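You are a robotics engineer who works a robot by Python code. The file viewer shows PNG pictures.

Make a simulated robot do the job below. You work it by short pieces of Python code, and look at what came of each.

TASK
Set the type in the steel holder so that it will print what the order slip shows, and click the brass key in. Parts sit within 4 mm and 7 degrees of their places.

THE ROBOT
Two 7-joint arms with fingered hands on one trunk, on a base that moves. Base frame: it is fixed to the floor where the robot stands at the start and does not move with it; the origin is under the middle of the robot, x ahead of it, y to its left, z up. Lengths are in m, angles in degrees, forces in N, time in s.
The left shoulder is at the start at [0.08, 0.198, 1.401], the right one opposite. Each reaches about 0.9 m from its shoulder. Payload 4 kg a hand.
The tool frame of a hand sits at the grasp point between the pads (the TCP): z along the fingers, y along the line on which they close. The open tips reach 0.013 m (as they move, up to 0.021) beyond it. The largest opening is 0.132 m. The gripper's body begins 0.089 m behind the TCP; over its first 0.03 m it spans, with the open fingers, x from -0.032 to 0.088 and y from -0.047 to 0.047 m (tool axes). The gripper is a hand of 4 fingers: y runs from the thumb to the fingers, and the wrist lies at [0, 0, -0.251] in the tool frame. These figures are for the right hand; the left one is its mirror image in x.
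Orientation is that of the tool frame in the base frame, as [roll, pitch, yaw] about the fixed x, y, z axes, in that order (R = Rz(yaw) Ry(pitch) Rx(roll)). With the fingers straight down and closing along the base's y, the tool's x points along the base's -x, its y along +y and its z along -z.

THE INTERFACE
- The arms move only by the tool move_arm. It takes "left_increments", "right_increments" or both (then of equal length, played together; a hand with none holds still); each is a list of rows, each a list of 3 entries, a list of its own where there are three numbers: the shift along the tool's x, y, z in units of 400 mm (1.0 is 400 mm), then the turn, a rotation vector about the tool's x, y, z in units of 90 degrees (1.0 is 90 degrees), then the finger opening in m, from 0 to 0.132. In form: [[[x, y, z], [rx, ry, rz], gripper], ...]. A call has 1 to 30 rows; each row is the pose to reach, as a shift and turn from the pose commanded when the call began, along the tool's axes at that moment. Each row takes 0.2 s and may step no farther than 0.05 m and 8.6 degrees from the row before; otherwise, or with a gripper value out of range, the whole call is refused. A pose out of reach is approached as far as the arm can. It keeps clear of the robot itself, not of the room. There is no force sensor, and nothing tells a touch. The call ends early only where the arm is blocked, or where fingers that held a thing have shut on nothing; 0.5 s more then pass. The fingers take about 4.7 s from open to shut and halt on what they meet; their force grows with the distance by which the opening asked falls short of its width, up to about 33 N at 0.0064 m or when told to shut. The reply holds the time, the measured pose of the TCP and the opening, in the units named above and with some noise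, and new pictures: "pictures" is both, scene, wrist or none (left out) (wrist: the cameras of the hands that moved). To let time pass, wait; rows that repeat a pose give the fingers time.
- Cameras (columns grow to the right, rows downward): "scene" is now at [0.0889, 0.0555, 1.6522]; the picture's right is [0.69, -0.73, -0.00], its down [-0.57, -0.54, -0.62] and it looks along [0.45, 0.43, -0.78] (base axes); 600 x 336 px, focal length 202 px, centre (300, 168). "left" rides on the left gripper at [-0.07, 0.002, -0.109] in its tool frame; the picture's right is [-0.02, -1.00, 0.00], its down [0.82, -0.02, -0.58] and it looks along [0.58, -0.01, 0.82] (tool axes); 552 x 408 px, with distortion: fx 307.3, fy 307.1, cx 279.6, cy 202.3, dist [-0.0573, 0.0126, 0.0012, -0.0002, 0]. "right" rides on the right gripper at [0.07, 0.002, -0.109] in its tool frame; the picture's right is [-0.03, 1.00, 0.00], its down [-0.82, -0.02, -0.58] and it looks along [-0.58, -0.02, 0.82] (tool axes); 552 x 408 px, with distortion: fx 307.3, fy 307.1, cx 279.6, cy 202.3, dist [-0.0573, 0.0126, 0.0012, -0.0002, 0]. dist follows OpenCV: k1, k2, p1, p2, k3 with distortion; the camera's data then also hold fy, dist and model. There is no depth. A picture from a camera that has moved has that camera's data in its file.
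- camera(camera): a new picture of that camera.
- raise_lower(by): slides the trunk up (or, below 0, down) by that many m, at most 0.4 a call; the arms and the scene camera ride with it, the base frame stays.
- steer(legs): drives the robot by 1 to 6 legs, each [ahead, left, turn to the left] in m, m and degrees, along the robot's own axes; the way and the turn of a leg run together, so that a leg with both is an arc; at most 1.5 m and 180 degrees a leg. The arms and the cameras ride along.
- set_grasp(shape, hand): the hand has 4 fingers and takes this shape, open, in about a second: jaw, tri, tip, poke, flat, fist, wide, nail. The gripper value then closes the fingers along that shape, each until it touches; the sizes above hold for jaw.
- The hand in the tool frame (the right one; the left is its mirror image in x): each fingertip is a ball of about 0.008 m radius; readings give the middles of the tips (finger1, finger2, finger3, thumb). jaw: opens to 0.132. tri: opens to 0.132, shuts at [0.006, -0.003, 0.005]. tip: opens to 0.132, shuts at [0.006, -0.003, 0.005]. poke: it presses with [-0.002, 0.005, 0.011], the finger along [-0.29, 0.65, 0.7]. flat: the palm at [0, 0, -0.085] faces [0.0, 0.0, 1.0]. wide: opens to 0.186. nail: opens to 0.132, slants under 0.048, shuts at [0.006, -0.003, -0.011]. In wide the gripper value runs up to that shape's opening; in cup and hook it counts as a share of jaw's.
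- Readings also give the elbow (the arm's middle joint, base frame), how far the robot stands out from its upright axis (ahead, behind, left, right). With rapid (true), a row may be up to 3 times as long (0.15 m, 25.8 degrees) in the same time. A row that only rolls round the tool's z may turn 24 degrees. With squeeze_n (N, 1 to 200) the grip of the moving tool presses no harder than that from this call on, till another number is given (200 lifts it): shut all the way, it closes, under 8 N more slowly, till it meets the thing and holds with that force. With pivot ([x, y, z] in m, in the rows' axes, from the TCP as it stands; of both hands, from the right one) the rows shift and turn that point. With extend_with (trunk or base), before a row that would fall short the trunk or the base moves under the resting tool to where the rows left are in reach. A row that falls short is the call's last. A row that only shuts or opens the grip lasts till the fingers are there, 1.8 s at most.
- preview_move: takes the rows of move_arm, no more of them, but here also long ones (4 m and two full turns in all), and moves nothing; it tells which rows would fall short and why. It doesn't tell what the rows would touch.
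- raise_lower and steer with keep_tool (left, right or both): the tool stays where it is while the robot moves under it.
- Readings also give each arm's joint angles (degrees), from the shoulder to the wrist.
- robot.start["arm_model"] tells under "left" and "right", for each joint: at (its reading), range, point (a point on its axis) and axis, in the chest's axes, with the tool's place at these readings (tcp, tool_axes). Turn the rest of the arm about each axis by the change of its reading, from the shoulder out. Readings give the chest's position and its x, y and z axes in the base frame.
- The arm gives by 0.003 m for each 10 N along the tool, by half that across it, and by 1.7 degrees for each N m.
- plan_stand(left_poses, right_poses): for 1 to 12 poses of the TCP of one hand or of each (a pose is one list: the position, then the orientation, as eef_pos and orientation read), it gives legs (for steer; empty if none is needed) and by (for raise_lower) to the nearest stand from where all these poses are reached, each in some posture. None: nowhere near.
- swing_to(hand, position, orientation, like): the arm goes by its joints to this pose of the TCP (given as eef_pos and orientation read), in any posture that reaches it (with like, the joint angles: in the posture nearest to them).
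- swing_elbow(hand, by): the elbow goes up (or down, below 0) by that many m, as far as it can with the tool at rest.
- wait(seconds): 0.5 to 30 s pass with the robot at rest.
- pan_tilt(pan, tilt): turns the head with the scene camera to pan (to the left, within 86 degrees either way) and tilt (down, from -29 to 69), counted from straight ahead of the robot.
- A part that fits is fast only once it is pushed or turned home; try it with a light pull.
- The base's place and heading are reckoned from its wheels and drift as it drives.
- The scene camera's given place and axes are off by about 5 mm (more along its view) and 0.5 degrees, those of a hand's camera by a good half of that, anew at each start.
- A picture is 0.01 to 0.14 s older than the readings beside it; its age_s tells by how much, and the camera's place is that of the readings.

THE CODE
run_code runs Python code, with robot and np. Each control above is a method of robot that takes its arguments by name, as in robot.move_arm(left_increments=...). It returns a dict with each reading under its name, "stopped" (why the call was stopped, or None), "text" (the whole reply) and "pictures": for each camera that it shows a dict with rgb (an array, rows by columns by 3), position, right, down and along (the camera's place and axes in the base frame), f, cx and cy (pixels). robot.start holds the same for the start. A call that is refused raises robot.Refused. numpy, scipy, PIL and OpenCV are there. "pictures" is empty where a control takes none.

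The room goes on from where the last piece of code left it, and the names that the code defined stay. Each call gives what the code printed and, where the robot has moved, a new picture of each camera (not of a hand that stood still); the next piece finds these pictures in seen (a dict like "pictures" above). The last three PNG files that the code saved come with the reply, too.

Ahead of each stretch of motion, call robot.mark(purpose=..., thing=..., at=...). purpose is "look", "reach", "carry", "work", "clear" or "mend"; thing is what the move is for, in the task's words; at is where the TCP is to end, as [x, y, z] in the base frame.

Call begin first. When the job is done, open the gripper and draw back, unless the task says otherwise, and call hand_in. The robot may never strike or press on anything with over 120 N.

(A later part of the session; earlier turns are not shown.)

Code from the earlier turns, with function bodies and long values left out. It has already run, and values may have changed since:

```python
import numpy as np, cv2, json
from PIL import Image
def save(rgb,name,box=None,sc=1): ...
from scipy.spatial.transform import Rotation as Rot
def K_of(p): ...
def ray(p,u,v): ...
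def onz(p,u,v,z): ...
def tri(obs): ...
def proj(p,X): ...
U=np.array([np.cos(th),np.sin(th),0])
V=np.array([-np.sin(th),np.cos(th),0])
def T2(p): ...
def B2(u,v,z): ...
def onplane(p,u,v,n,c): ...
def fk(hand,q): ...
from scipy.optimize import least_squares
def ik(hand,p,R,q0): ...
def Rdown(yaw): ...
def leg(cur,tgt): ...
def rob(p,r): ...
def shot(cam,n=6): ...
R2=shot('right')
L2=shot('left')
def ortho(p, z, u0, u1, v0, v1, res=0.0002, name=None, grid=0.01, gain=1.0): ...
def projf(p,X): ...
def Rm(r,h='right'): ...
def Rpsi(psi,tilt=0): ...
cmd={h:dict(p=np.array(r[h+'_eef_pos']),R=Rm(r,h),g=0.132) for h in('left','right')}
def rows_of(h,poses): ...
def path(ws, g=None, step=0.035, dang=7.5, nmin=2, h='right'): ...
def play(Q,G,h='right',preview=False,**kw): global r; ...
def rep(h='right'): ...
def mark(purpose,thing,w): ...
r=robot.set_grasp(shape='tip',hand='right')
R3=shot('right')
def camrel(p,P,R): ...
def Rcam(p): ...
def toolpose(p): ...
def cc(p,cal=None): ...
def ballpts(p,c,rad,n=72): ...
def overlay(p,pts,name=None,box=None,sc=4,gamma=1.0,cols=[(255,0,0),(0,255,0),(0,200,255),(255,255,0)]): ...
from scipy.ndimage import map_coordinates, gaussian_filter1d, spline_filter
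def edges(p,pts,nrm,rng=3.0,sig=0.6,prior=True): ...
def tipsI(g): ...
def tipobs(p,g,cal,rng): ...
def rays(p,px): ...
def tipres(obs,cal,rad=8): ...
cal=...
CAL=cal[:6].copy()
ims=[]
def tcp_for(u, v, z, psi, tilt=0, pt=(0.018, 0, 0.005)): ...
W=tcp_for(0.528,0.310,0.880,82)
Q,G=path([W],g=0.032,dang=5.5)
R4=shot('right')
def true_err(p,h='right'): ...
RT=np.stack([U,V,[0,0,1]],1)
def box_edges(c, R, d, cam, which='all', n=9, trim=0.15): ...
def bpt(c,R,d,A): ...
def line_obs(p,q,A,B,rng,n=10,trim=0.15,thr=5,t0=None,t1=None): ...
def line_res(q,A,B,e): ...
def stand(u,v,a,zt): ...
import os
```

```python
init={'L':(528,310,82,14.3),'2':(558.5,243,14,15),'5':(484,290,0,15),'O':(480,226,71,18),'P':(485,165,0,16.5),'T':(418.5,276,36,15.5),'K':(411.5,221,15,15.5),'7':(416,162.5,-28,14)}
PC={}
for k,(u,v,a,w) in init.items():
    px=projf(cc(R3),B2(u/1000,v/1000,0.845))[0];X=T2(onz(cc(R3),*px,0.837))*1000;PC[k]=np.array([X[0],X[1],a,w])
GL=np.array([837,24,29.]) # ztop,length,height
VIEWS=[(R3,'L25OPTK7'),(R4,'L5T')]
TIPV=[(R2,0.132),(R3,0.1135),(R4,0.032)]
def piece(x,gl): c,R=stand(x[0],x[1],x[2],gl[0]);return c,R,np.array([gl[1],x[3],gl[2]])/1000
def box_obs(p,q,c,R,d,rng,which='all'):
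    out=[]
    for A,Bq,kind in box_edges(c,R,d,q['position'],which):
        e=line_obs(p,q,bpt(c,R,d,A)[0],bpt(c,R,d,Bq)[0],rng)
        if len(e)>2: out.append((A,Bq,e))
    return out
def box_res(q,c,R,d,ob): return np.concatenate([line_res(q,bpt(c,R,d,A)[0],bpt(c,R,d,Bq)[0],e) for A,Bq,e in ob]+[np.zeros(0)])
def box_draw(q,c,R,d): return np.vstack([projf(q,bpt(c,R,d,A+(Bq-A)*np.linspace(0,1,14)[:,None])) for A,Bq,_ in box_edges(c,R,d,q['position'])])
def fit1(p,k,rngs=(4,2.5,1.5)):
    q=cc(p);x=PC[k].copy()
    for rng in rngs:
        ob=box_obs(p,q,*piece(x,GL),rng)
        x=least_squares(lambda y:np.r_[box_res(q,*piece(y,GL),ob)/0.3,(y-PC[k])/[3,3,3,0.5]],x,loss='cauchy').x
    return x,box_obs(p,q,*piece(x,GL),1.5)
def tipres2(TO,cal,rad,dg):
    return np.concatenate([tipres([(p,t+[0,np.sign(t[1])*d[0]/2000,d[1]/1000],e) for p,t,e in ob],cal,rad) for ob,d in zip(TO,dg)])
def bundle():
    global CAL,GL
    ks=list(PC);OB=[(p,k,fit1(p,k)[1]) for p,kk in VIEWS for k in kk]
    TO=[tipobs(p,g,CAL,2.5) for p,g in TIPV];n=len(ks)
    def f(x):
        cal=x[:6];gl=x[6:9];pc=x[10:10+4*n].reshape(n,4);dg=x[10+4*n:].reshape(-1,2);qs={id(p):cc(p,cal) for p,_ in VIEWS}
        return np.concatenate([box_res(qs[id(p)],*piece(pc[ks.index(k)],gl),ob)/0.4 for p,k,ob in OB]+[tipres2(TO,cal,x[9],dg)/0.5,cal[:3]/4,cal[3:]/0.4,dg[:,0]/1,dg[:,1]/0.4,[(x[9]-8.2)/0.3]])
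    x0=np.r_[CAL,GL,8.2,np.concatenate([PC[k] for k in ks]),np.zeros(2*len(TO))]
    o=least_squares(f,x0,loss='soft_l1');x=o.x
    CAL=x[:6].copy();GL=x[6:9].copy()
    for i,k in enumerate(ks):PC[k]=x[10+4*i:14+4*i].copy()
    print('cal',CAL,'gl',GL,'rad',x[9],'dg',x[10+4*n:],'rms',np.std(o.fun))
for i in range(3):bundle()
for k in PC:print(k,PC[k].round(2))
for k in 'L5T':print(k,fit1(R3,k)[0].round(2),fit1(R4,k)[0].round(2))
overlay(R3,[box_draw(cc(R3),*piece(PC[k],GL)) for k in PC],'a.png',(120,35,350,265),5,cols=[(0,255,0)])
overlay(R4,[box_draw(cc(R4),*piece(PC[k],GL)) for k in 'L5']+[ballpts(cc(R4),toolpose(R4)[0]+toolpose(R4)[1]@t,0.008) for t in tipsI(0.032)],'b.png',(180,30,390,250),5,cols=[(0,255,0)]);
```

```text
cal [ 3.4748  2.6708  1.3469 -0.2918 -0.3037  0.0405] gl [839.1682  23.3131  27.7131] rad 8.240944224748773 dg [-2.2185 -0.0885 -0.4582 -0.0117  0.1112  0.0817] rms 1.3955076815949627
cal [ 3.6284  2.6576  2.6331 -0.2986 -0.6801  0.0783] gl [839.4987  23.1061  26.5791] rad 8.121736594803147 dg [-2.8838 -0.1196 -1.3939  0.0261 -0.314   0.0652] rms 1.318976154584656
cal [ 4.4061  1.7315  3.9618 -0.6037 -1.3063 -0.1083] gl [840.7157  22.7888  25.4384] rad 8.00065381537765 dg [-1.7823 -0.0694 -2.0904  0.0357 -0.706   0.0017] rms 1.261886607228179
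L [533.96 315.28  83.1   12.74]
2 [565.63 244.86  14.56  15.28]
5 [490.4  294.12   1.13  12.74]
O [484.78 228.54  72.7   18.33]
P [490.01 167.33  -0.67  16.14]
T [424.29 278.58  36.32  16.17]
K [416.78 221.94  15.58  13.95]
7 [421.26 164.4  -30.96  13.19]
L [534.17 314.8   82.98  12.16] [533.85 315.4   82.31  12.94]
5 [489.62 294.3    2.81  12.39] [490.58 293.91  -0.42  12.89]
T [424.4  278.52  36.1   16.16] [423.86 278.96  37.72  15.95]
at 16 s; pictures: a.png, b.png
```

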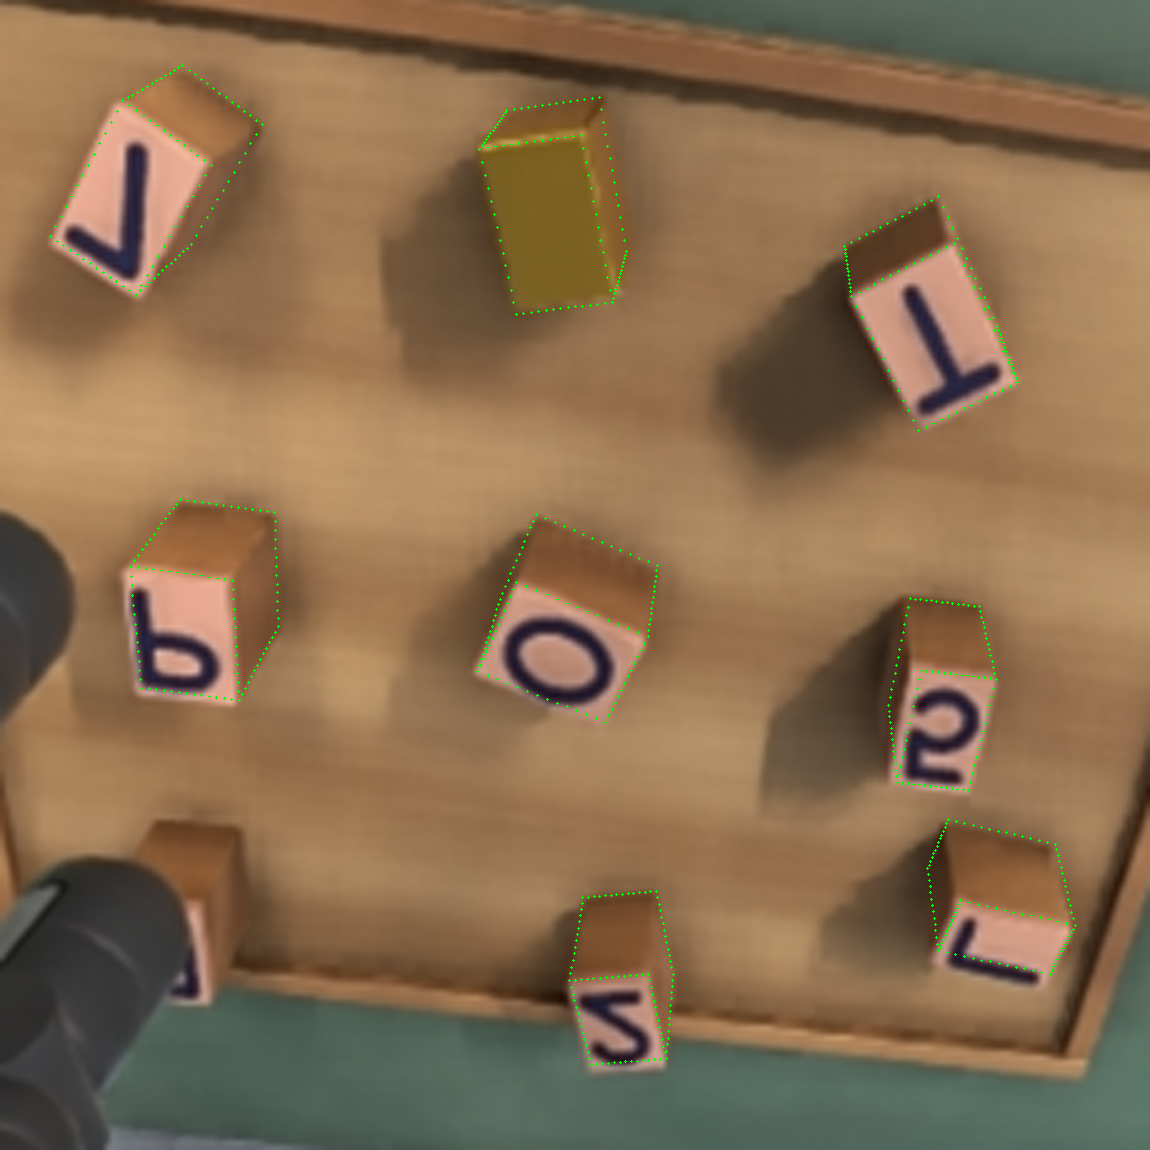

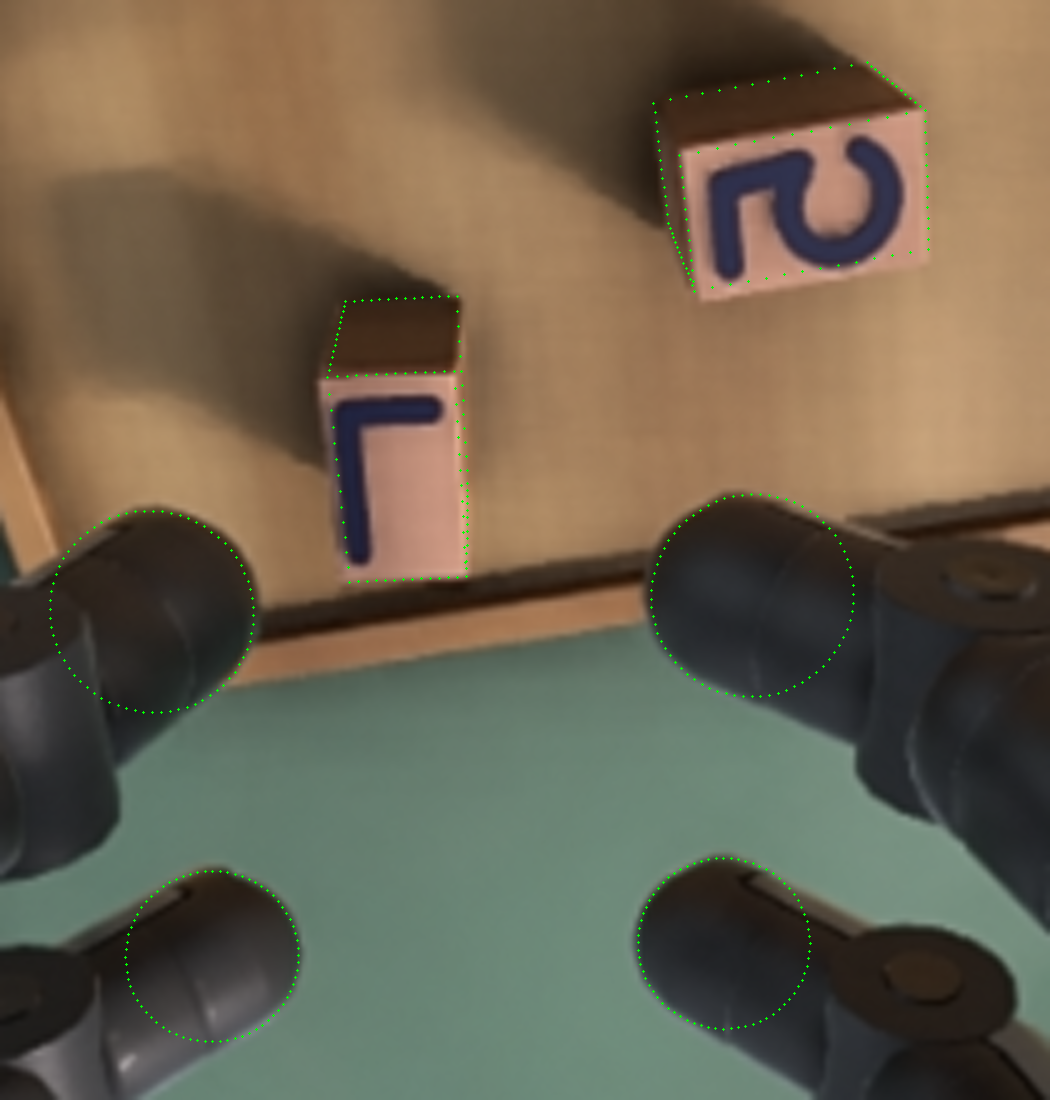

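```python
def pinkch(p): a=np.asarray(p['rgb'],float);return a[...,2]-0.75*a[...,1]+0.12*a[...,0]
a=np.clip(pinkch(R4)*4+40,0,255);b=np.clip(pinkch(R3)*4+40,0,255)
save(np.stack([a]*3,-1),'a.png',(220,30,390,170),6);save(np.stack([b]*3,-1),'b.png',(120,35,350,265),4)
CAL=np.array([3.2,3.6,0.3,0,0,0.3])
ortho(cc(R3),0.816,0.38,0.60,0.11,0.35,res=0.0003,name='t1.png');ortho(cc(R4),0.816,0.38,0.60,0.22,0.35,res=0.0003,name='t2.png')
Image.fromarray(np.hstack([np.array(Image.open('t1.png')),np.array(Image.open('t2.png'))])).save('c.png');os.remove('t1.png');os.remove('t2.png')
```

```text
at 16 s; pictures: a.png, b.png, c.png
```

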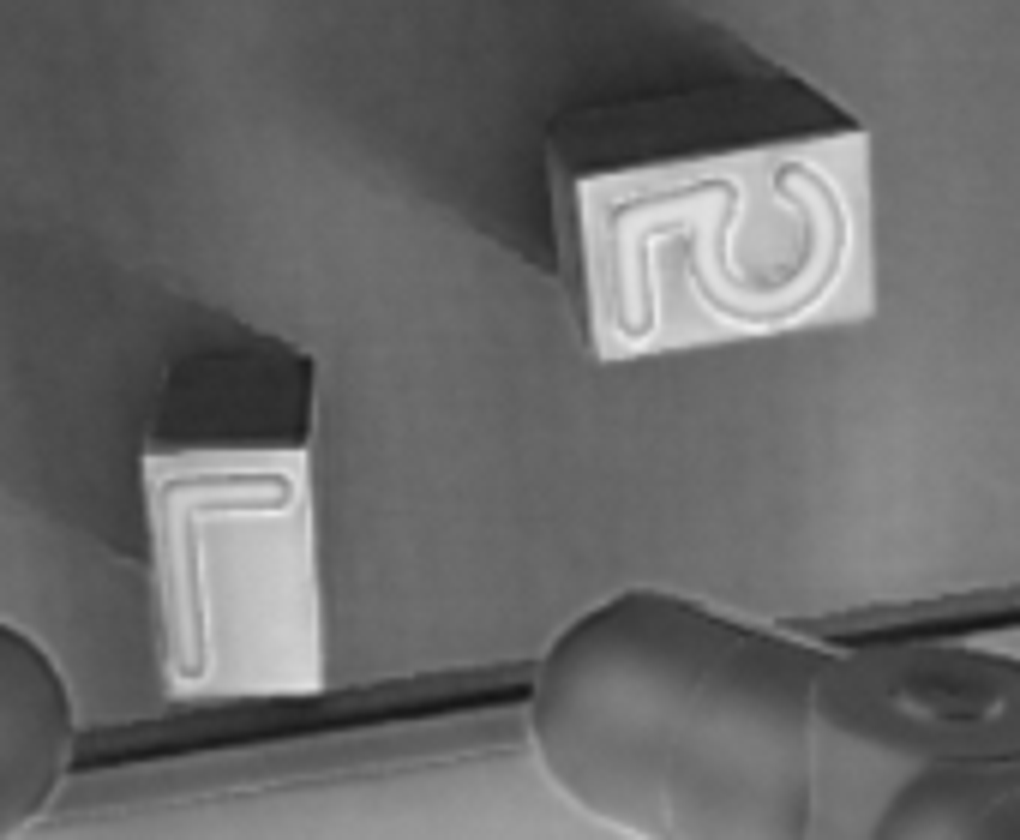

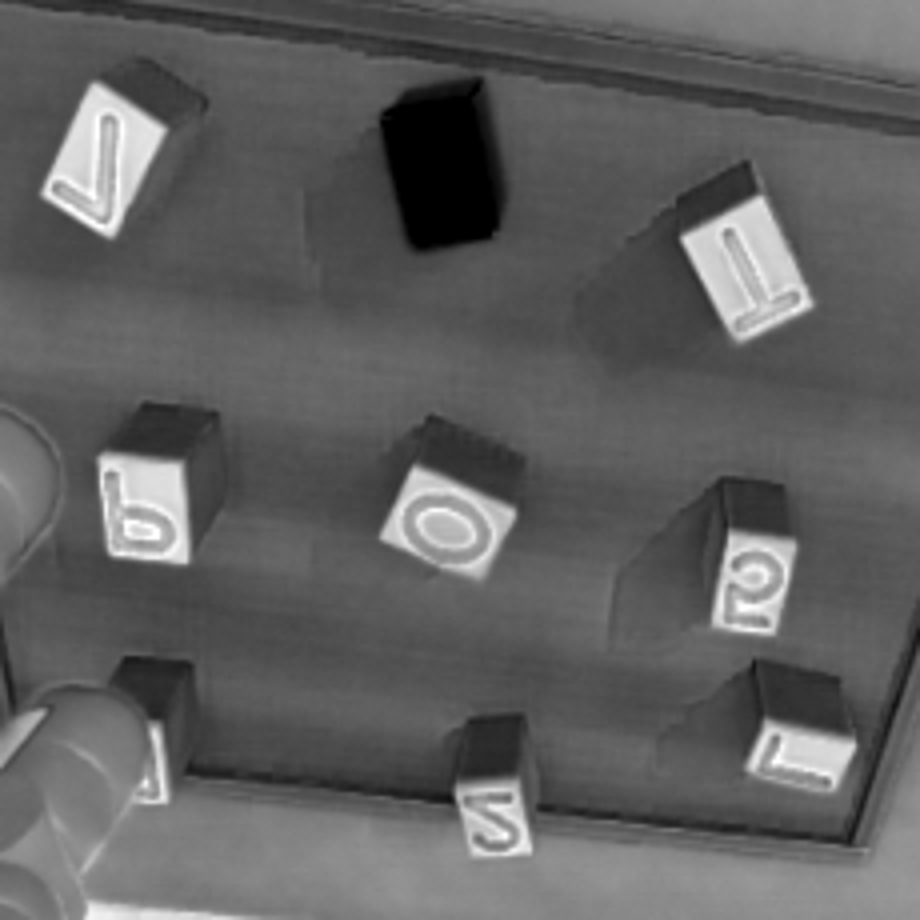

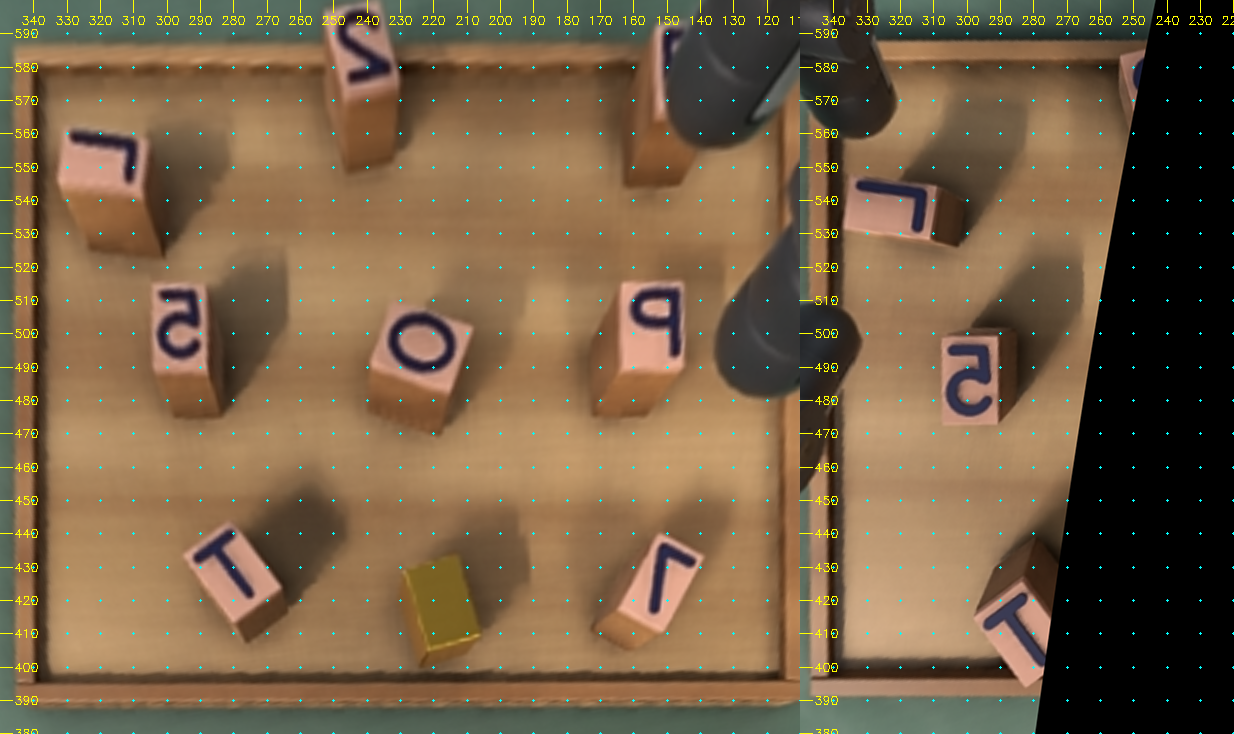

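```python
def chan(p,name):
    if name not in p:
        a=np.asarray(p['rgb'],float)
        c={'pink':a[...,2]-0.75*a[...,1]+0.12*a[...,0],'rg':a[...,0]-a[...,1],'bg':a[...,2]-0.85*a[...,1]}[name]
        p[name]={'rgb':np.stack([c]*3,-1)}
    if 'mask' in p:p[name]['mask']=p['mask']
    return p[name]
def fingermask(p,g,grow=1.0):
    q=cc(p);P,R=toolpose(p);m=np.zeros(p['rgb'].shape[:2],np.uint8)
    for t in tipsI(g):
        k=np.array([t[0],np.sign(t[1])*(0.056+0.1*g),-0.04])
        for f_ in np.linspace(0,1,12):
            c=t+(k-t)*f_;cv2.fillConvexPoly(m,ballpts(q,P+R@c,(8.2+grow+5*min(1,f_*2))/1000).round().astype(np.int32),1)
        for f_ in np.linspace(0,1,8):
            c=k+(np.array([t[0],np.sign(t[1])*0.03,-0.09])-k)*f_;cv2.fillConvexPoly(m,np.clip(ballpts(q,P+R@c,0.014),-2000,2000).round().astype(np.int32),1)
    m[380:]=1;p['mask']=m>0
for p,g in TIPV:fingermask(p,g)
def box_obs(p,q,c,R,d,rng,which='all',top='pink'):
    out=[]
    for A,Bq,kind in box_edges(c,R,d,q['position'],which):
        e=line_obs(chan(p,top) if kind=='top' and top else p,q,bpt(c,R,d,A)[0],bpt(c,R,d,Bq)[0],rng,thr=5 if kind=='top' else 12,n=10 if kind=='top' else 6)
        if len(e)>2: out.append((A,Bq,e))
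    return out
for k,(u,v,a,w) in init.items():
    px=projf(cc(R3,np.array([2.99,4.56,-.42,.25,.27,.43])),B2(u/1000,v/1000,0.845))[0];X=T2(onz(cc(R3),*px,0.837))*1000;PC[k]=np.array([X[0],X[1],a,w])
GL=np.array([837,23.6,29.])
# free horizontal lines: ends (u,v), z, channel
LN={'far':[np.array([587,335,587,170,816.]),'rg'],'left':[np.array([400,346,580,346,816.]),'rg'],'back':[np.array([659,150,659,600,800.]),'bg']}
def lnAB(k,y):
    a=LN[k][0];d=a[2:4]-a[:2];n=np.array([-d[1],d[0]])/np.linalg.norm(d)
    return B2(*(a[:2]+n*y[0])/1000,(a[4]+y[2])/1000),B2(*(a[2:4]+n*y[1])/1000,(a[4]+y[2])/1000)
LY={k:np.zeros(3) for k in LN}
def lnobs(p,k):
    q=cc(p);A,Bq=lnAB(k,LY[k]);e=line_obs(chan(p,LN[k][1]),q,A,Bq,3.5,n=40,trim=0,thr=12)
    if len(e)<6:return None
    y=least_squares(lambda y:np.r_[line_res(q,*lnAB(k,np.r_[y,LY[k][2]]),e)/0.3,(y-LY[k][:2])/5],LY[k][:2],loss='cauchy').x
    return e[abs(line_res(q,*lnAB(k,np.r_[y,LY[k][2]]),e))<0.6]
def bundle():
    global CAL,GL
    ks=list(PC);OB=[(p,k,fit1(p,k,(3,2,1.5))[1]) for p,kk in VIEWS for k in kk]
    LO=[(p,k,lnobs(p,k)) for p,_ in VIEWS for k in LN];LO=[x for x in LO if x[2] is not None and len(x[2])>3];lk=list(LN)
    TO=[tipobs(p,g,CAL,2.5) for p,g in TIPV];n=len(ks);m=3*len(lk)
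    def f(x,parts=False):
        cal=x[:6];gl=x[6:9];pc=x[10:10+4*n].reshape(n,4);ly=x[10+4*n:10+4*n+m].reshape(-1,3);dg=x[10+4*n+m:].reshape(-1,2);qs={id(p):cc(p,cal) for p,_ in VIEWS}
        a=np.concatenate([box_res(qs[id(p)],*piece(pc[ks.index(k)],gl),ob)/0.5 for p,k,ob in OB])
        b=np.concatenate([line_res(qs[id(p)],*lnAB(k,ly[lk.index(k)]),e)/0.6 for p,k,e in LO])
        c=tipres2(TO,cal,x[9],dg)/0.7
        if parts:return np.std(a)*.5,np.std(b)*.6,np.std(c)*.7
        return np.concatenate([a,b,c,cal[:3]/4,cal[3:]/0.3,dg[:,0]/1,dg[:,1]/0.4,[(x[9]-8.2)/0.2],ly.ravel()/10])
    x0=np.r_[CAL,GL,8.2,np.concatenate([PC[k] for k in ks]),np.concatenate([LY[k] for k in lk]),np.zeros(2*len(TO))]
    o=least_squares(f,x0,loss='soft_l1');x=o.x
    CAL=x[:6].copy();GL=x[6:9].copy()
    for i,k in enumerate(ks):PC[k]=x[10+4*i:14+4*i].copy()
    for i,k in enumerate(lk):LY[k]=x[10+4*n+3*i:13+4*n+3*i].copy()
    print('cal',CAL,'gl',GL,'rad',x[9].round(2),'dg',x[10+4*n+m:].round(2),'rms',np.round(f(x,True),2),LY)
VIEWS=[(R3,'L25OPT7'),(R4,'L5T')]
for i in range(3):bundle()
for k in PC:print(k,PC[k].round(2))
for k in 'L5T':print(k,fit1(R3,k)[0].round(2),fit1(R4,k)[0].round(2))
overlay(R3,[box_draw(cc(R3),*piece(PC[k],GL)) for k in PC],'a.png',(120,35,350,265),5,cols=[(0,255,0)])
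overlay(R4,[box_draw(cc(R4),*piece(PC[k],GL)) for k in 'L5']+[ballpts(cc(R4),toolpose(R4)[0]+toolpose(R4)[1]@t,0.008) for t in tipsI(0.032)],'b.png',(180,30,390,250),5,cols=[(0,255,0)]);
```

```text
cal [ 4.5345  2.1944  3.3735 -0.4363 -1.1158 -0.0251] gl [840.462   23.2071  26.7269] rad 8.24 dg [-3.26 -0.06 -1.4   0.01 -0.23  0.04] rms [0.47 0.25 0.24] {'far': array([-3.2215, -3.5316,  8.2365]), 'left': array([-2.8503, -1.0501,  8.9759]), 'back': array([-0.,  0., -0.])}
cal [ 4.7291  1.444   3.0823 -0.6717 -1.1434 -0.1962] gl [840.5774  23.0661  26.0848] rad 8.19 dg [-0.56 -0.07 -0.76  0.03 -0.21  0.03] rms [0.44 0.28 0.33] {'far': array([-3.3267, -3.6548,  8.4191]), 'left': array([0.6204, 2.7639, 2.3896]), 'back': array([ 1.1129, -1.4298,  0.36  ])}
cal [ 4.91    1.4716  3.3495 -0.6644 -1.2204 -0.1959] gl [840.4163  23.0394  25.7437] rad 8.28 dg [-1.9  -0.15 -0.79  0.07 -0.14  0.06] rms [0.45 0.29 0.28] {'far': array([-3.6036, -3.9885,  8.9463]), 'left': array([0.6487, 2.8229, 2.1635]), 'back': array([ 1.1605, -1.714 ,  0.627 ])}
L [534.28 315.    83.11  13.61]
2 [565.59 244.69  14.23  15.71]
5 [490.17 293.93   0.47  14.46]
O [484.95 228.24  71.75  19.46]
P [490.18 166.3    0.43  17.35]
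T [423.61 278.46  36.83  16.09]
K [ 5483.21  9260.24  5024.33 -6625.94]
7 [421.01 163.87 -27.78  13.6 ]
L [533.83 315.33  83.06  12.38] [534.31 314.9   82.55  13.93]
5 [489.26 293.51   1.15  14.77] [490.27 294.02   0.57  14.42]
T [423.77 278.56  36.56  16.24] [423.22 278.25  37.58  16.01]
at 16 s; pictures: a.png, b.png
```

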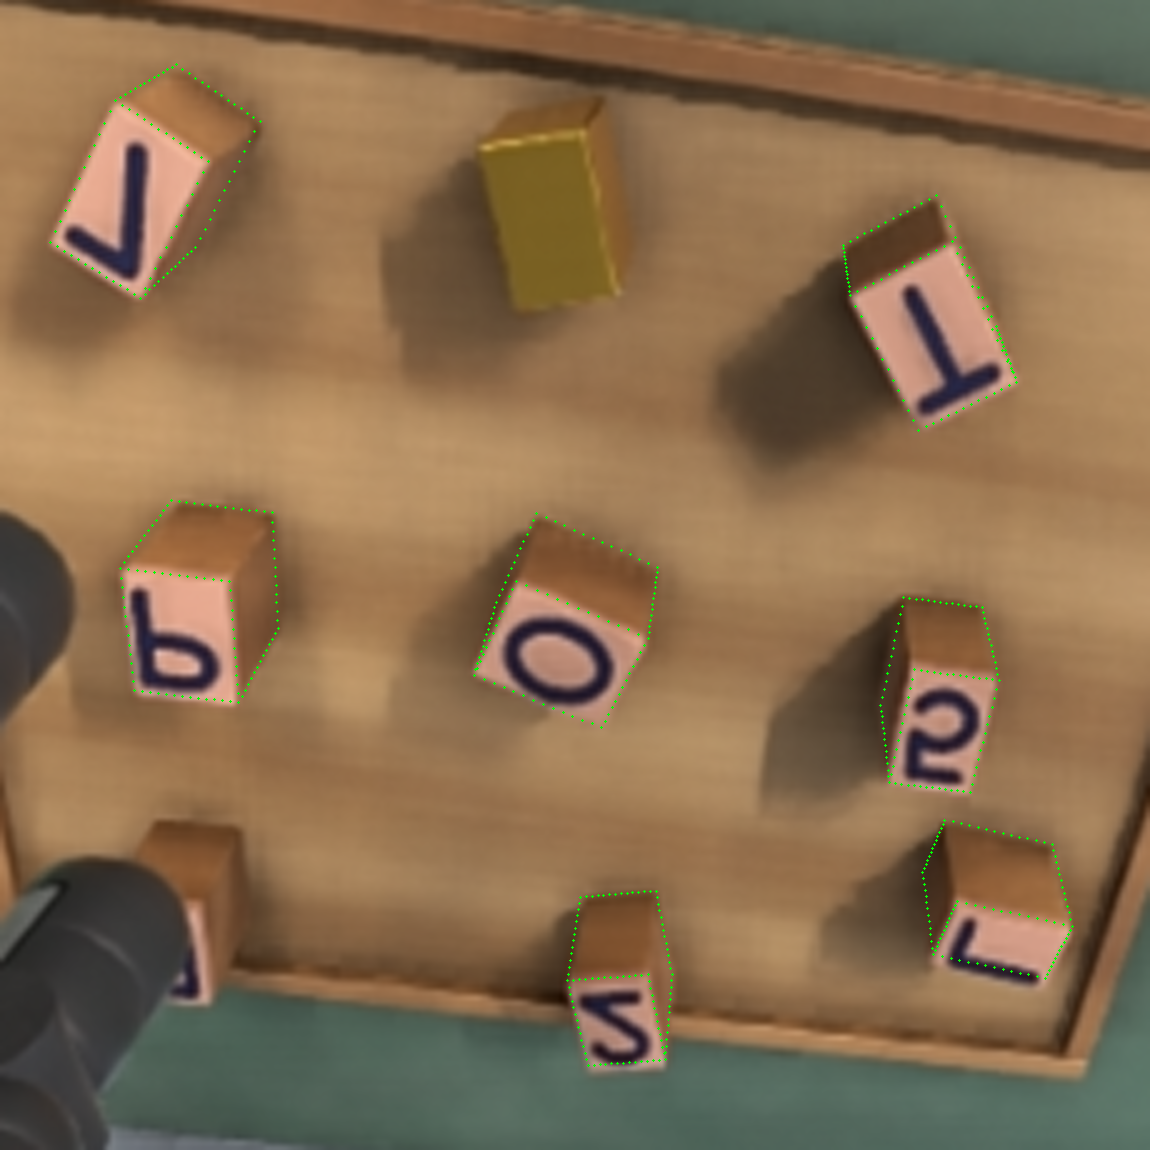

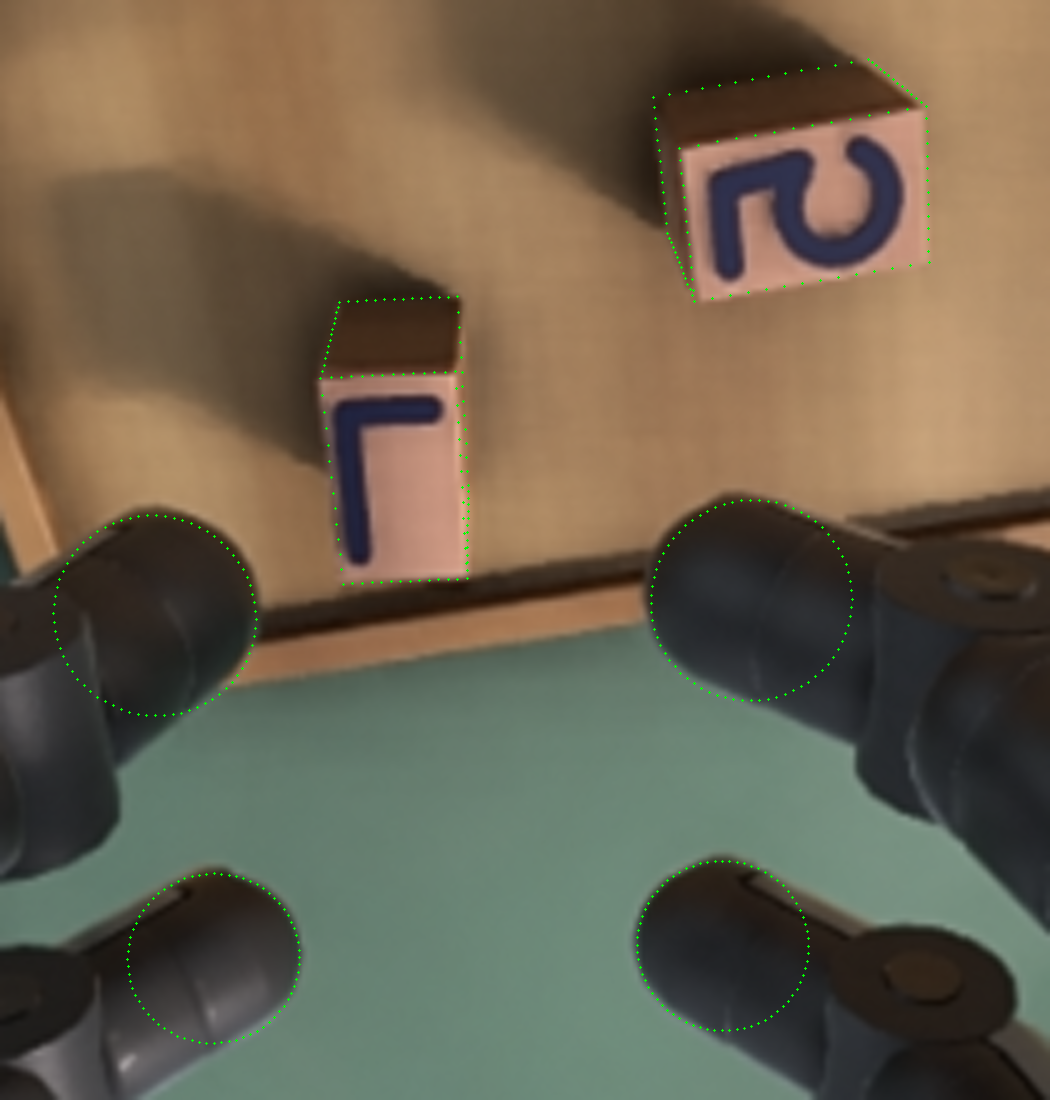

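```python
# piece dims d=(l,w,h,layer,taper) ; edge end = (sx,sy,level) level 0 top,1 under pink layer,2 foot
def box_edges(c,R,d,cam,which='all'):
    loc=R.T@(cam-c);out=[];vis={}
    for ax in(0,1):
        for sg in(-1,1): vis[ax,sg]=sg*loc[ax]>d[ax]/2
    for (ax,sg),v in vis.items():
        def E(lv):
            A=np.zeros(3);A[ax]=sg;A[2]=lv;Bq=A.copy();A[1-ax]=-1;Bq[1-ax]=1;return A,Bq
        out.append((*E(1 if v else 0),'top'))
        if v and (sg*loc[ax]-d[ax]/2)/(loc[2]+d[2])>0.1: out.append((*E(2),'bot'))
    for sx in(-1,1):
        for sy in(-1,1):
            if vis[0,sx]!=vis[1,sy]: out.append((np.array([sx,sy,1.]),np.array([sx,sy,2.]),'vert'))
    return [o for o in out if which=='all' or o[2] in which]
def bpt(c,R,d,A):
    A=np.atleast_2d(A);z=np.interp(A[:,2],[0,1,2],[0,-d[3],-d[2]]);tp=np.interp(A[:,2],[0,1,2],[0,0,d[4]])
    return c+np.stack([A[:,0]*(d[0]/2-tp),A[:,1]*(d[1]/2-tp),z],1)@R.T
EX=np.array([1.5,0.5])
def piece(x,gl):
    ex=gl[3:5] if len(gl)>3 else EX
    c,R=stand(x[0],x[1],x[2],gl[0]);return c,R,np.array([gl[1],x[3],gl[2],ex[0],ex[1]])/1000
def bundle(which='all',verbose=True):
    global CAL,GL
    ks=sorted({k for _,kk in VIEWS for k in kk});OB=[(p,k,[o for o in fit1(p,k,(3,2,1.5))[1] if which=='all' or o[1][2]<2]) for p,kk in VIEWS for k in kk]
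    LO=[(p,k,lnobs(p,k)) for p,_ in VIEWS for k in LN];LO=[x for x in LO if x[2] is not None and len(x[2])>3];lk=list(LN)
    TO=[tipobs(p,g,CAL,2.5) for p,g in TIPV];n=len(ks);m=3*len(lk);N=12
    def f(x,parts=False):
        cal=x[:6];gl=x[6:11];pc=x[N:N+4*n].reshape(n,4);ly=x[N+4*n:N+4*n+m].reshape(-1,3);dg=x[N+4*n+m:].reshape(-1,2);qs={id(p):cc(p,cal) for p,_ in VIEWS}
        a=np.concatenate([box_res(qs[id(p)],*piece(pc[ks.index(k)],gl),ob)/0.5 for p,k,ob in OB])
        b=np.concatenate([line_res(qs[id(p)],*lnAB(k,ly[lk.index(k)]),e)/0.8 for p,k,e in LO])
        c=tipres2(TO,cal,x[11],dg)/0.7
        if parts:return np.std(a)*.5,np.std(b)*.8,np.std(c)*.7
        return np.concatenate([a,b,c,cal[:3]/4,np.repeat(cal[3:]/0.9,9),dg[:,0]/1,dg[:,1]/0.4,[(x[11]-8.2)/0.2],ly.ravel()/10,(gl-GL)/5])
    x0=np.r_[CAL,GL,8.2,np.concatenate([PC[k] for k in ks]),np.concatenate([LY[k] for k in lk]),np.zeros(2*len(TO))]
    o=least_squares(f,x0,loss='soft_l1');x=o.x
    CAL=x[:6].copy();GL=x[6:11].copy()
    for i,k in enumerate(ks):PC[k]=x[N+4*i:N+4+4*i].copy()
    for i,k in enumerate(lk):LY[k]=x[N+4*n+3*i:N+3+4*n+3*i].copy()
    if verbose:print('cal',CAL.round(2),'gl',GL.round(2),'rad',x[11].round(2),'dg',x[N+4*n+m:].round(2),'rms',np.round(f(x,True),2),{k:v.round(1) for k,v in LY.items()})
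CAL=np.array([3.5,2.7,1.3,-.2,-.3,0.1]);LY={k:np.zeros(3) for k in LN}
for k,(u,v,a,w) in init.items():
    px=projf(cc(R3,np.array([2.99,4.56,-.42,.25,.27,.43])),B2(u/1000,v/1000,0.845))[0];X=T2(onz(cc(R3),*px,0.838))*1000;PC[k]=np.array([X[0],X[1],a,w])
GL=np.array([838,23.3,28.,1.5,0.5])
for i in range(3):bundle('top')
for k in 'L5T':print(k,fit1(R3,k)[0].round(2),fit1(R4,k)[0].round(2))
for i in range(2):bundle()
for k in PC:print(k,PC[k].round(2))
for k in 'L5T':print(k,fit1(R3,k)[0].round(2),fit1(R4,k)[0].round(2))
overlay(R3,[box_draw(cc(R3),*piece(PC[k],GL)) for k in PC],'a.png',(120,35,350,265),5,cols=[(0,255,0)])
ortho(cc(R2),0.825,0.10,0.22,0.45,0.66,name='b.png')
print(T2(tri([(cc(R2),374,156),(L2,533.5,38.5)])[0]))
save(L2['rgb']*1.5,'c.png',(460,0,552,100),10)
```

```text
cal [ 4.75  2.01  3.16 -0.48 -1.12 -0.06] gl [840.88  22.77  28.     1.22   0.5 ] rad 8.29 dg [-2.67 -0.07 -1.06  0.03 -0.1   0.04] rms [0.46 0.26 0.3 ] {'far': array([-3.1, -3.4,  8.1]), 'left': array([-1.9,  0. ,  6.9]), 'back': array([-0.,  0., -0.])}
cal [ 4.87  1.77  3.   -0.55 -1.15 -0.15] gl [840.97  22.83  28.     0.98   0.5 ] rad 8.24 dg [-0.6  -0.07 -0.63  0.02 -0.12  0.04] rms [0.41 0.26 0.32] {'far': array([-3.2, -3.4,  8.3]), 'left': array([-0.5,  1.6,  4.2]), 'back': array([ 0.8, -1.1,  0.4])}
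cal [ 4.94  1.79  3.13 -0.54 -1.16 -0.15] gl [840.79  22.85  28.     0.91   0.5 ] rad 8.32 dg [-1.8  -0.15 -0.52  0.06 -0.03  0.08] rms [0.41 0.26 0.28] {'far': array([-3.2, -3.4,  8.3]), 'left': array([-0.6,  1.6,  4.2]), 'back': array([ 0.9, -1.2,  0.4])}
L [533.69 315.    83.34  11.72] [534.31 314.79  83.15  13.93]
5 [489.6  293.21   1.16  14.6 ] [490.19 293.84   0.65  14.27]
T [423.59 278.31  37.    16.25] [423.18 278.11  37.57  15.56]
cal [ 4.77  1.71  2.83 -0.56 -1.05 -0.18] gl [840.58  22.85  27.42   1.04   0.19] rad 8.29 dg [-1.3  -0.14 -0.42  0.03 -0.03  0.08] rms [0.44 0.25 0.31] {'far': array([-2.8, -2.9,  7.2]), 'left': array([0.1, 2.3, 2.7]), 'back': array([ 1. , -0.8, -0.2])}
cal [ 4.75  1.72  2.85 -0.57 -1.05 -0.18] gl [840.62  22.82  27.26   1.1    0.16] rad 8.29 dg [-1.45 -0.14 -0.5   0.04 -0.04  0.08] rms [0.44 0.25 0.31] {'far': array([-2.8, -2.9,  7.3]), 'left': array([0.2, 2.3, 2.5]), 'back': array([ 1. , -0.8, -0.2])}
L [534.26 314.89  83.14  13.64]
2 [565.77 244.5   14.53  15.5 ]
5 [490.05 293.75   0.37  14.25]
O [484.71 227.94  71.83  18.88]
P [490.15 165.86   0.99  17.08]
T [423.28 278.26  37.42  15.97]
K [414.79 220.89  15.    15.5 ]
7 [420.73 163.35 -27.87  13.45]
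L [533.52 315.13  83.27  11.56] [534.33 314.82  82.67  13.98]
5 [489.34 293.33   1.13  14.58] [490.11 293.86   0.46  14.22]
T [423.43 278.4   36.91  16.24] [422.84 278.05  37.57  15.52]
[0.1288 0.6143 0.828 ]
at 16 s; pictures: a.png, b.png, c.png
```

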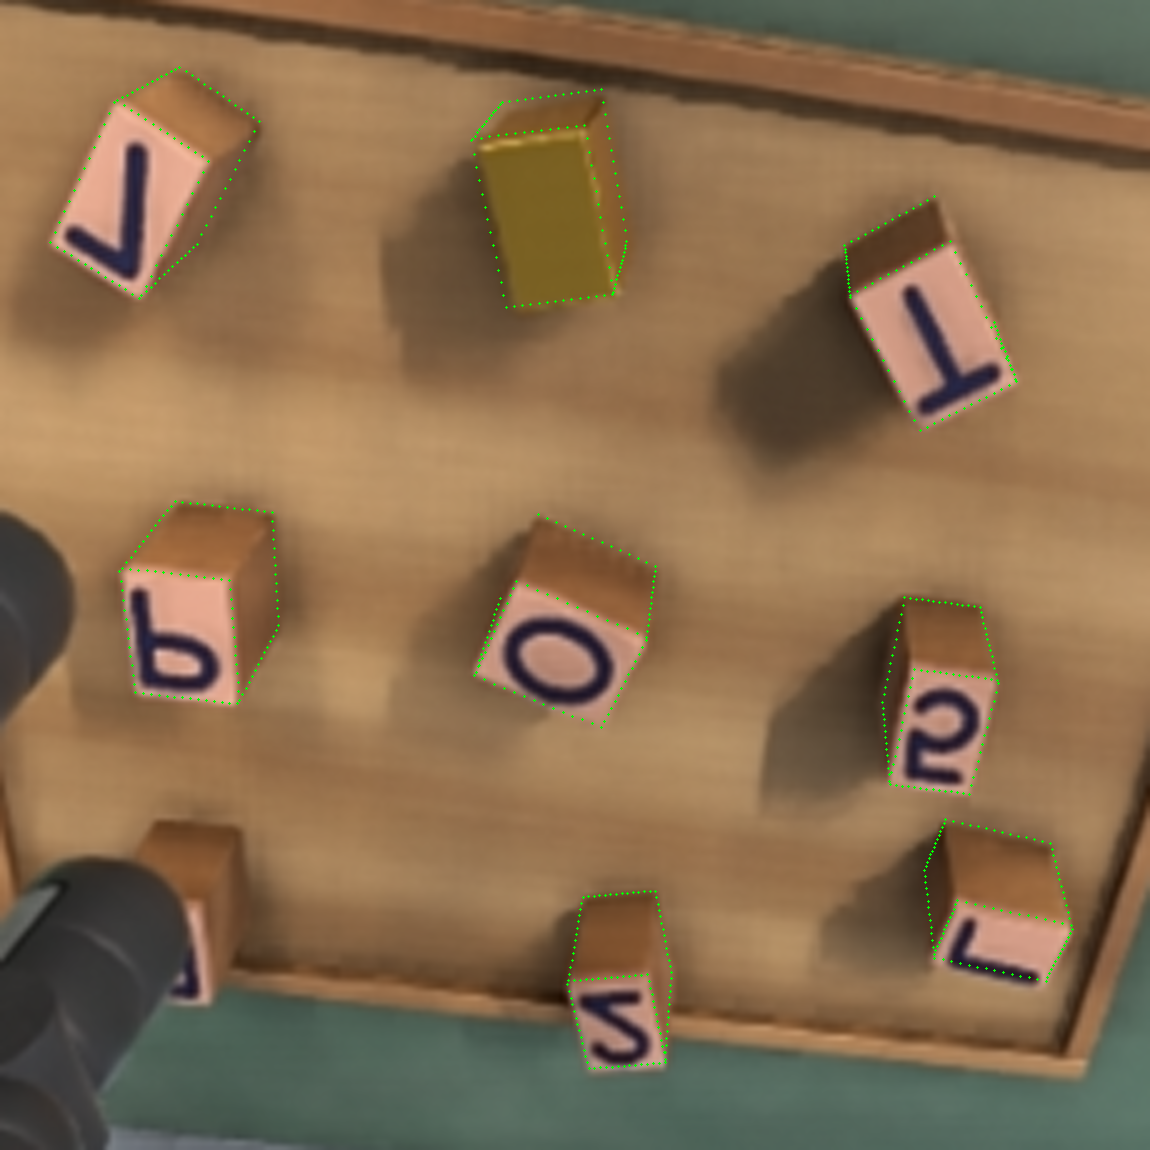

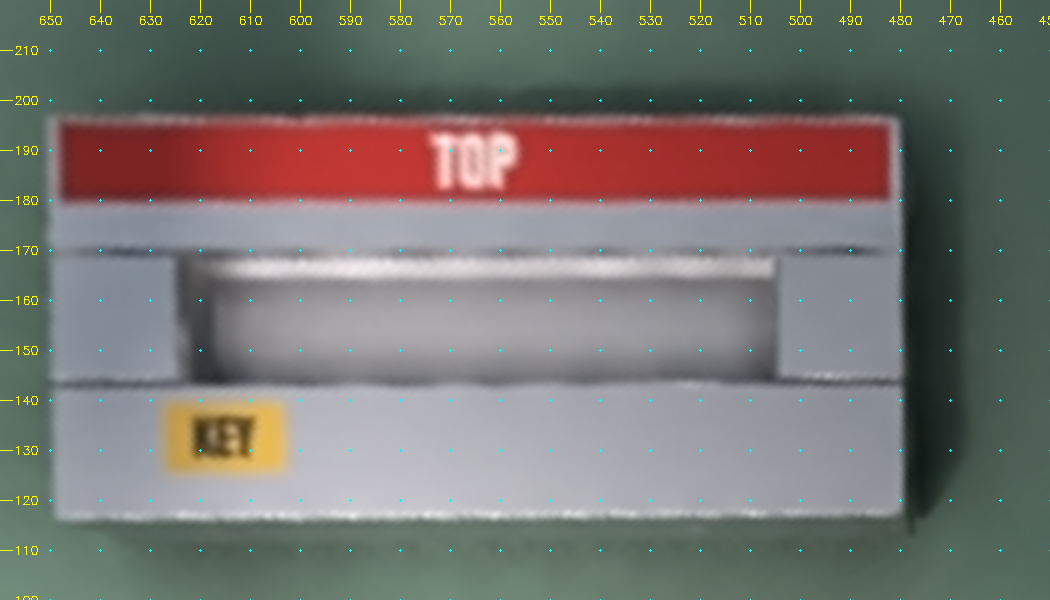

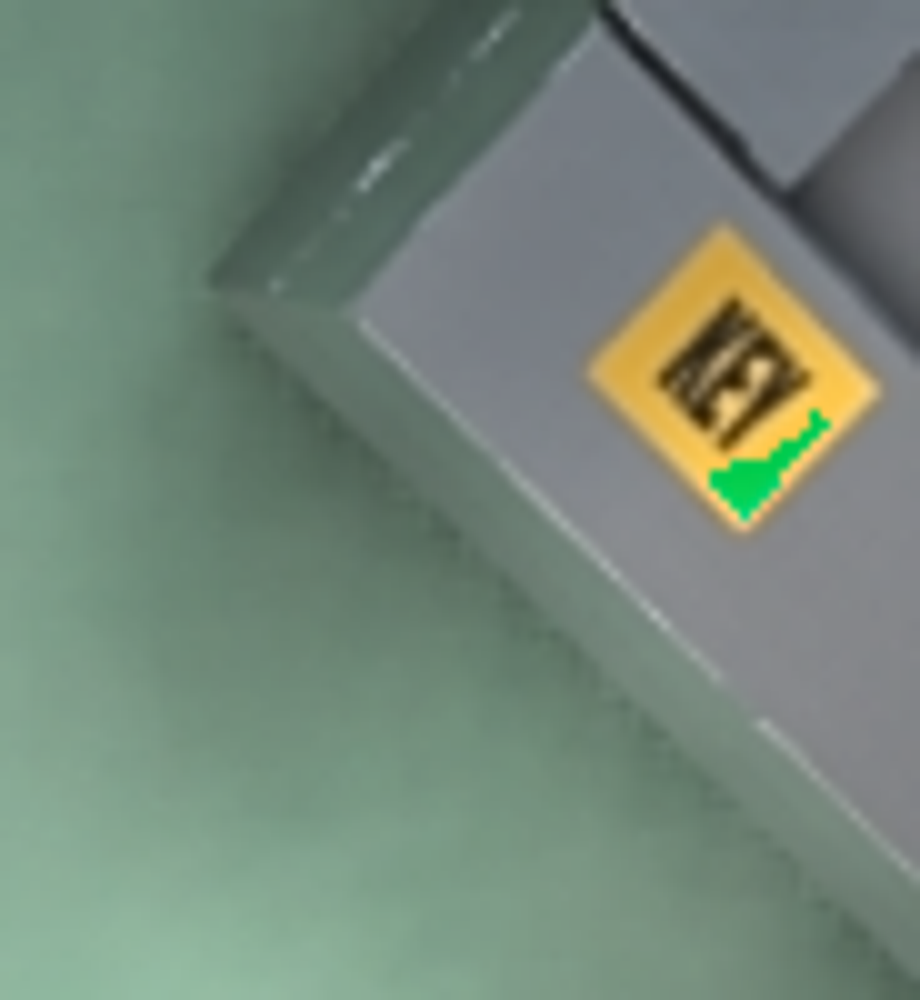

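```python
def offs(p):
    # true pose minus commanded pose, as waypoint difference
    P,R=toolpose(p);c=cmd['right'];rv=np.degrees(Rot.from_matrix(R@c['R'].T).as_rotvec())
    return np.r_[T2(P)-T2(c['p']),rv[2],rv@c['R'][:,1]]
OF=offs(R4);print(OF)
W=tcp_for(0.5343,0.3145,0.835,82.7)-OF
Q,G=path([W],step=0.02)
play(Q,G)
R5=shot('right');true_err(R5);fingermask(R5,0.032)
for k in 'L5':print(k,fit1(R5,k,(6,3,1.5))[0].round(2))
overlay(R5,[box_draw(cc(R5),*piece(PC[k],GL)) for k in 'L5'],'b.png',(170,20,420,250),4,cols=[(0,255,0)]);
```

```text
[-0.0012 -0.0006  0.0024  0.019  -0.2176]
t 17.0 tcp [0.5353 0.3323 0.8376] err mm [-2.5 -0.7 -0. ] rot err [-0.    0.08  0.18] gap 0.0315
  q [9.2, 31.9, 20.2, 27.5, 151.0, 95.4, -0.2] elbow [0.2591 0.2275 1.1815] chest 1.3986 tips [[0.0175, 0.0247, 0.0053], [-0.0184, 0.024, 0.0055], [-0.0178, -0.0236, 0.0051], [0.0175, -0.0241, 0.0046]]
true-cmd mm [-1.52 -0.99 -0.08] rot [-0.02  0.15  0.21]
L [534.86 313.    82.18  13.09]
5 [491.7  291.88   0.49  13.82]
at 17 s; pictures: scene, right, b.png
```

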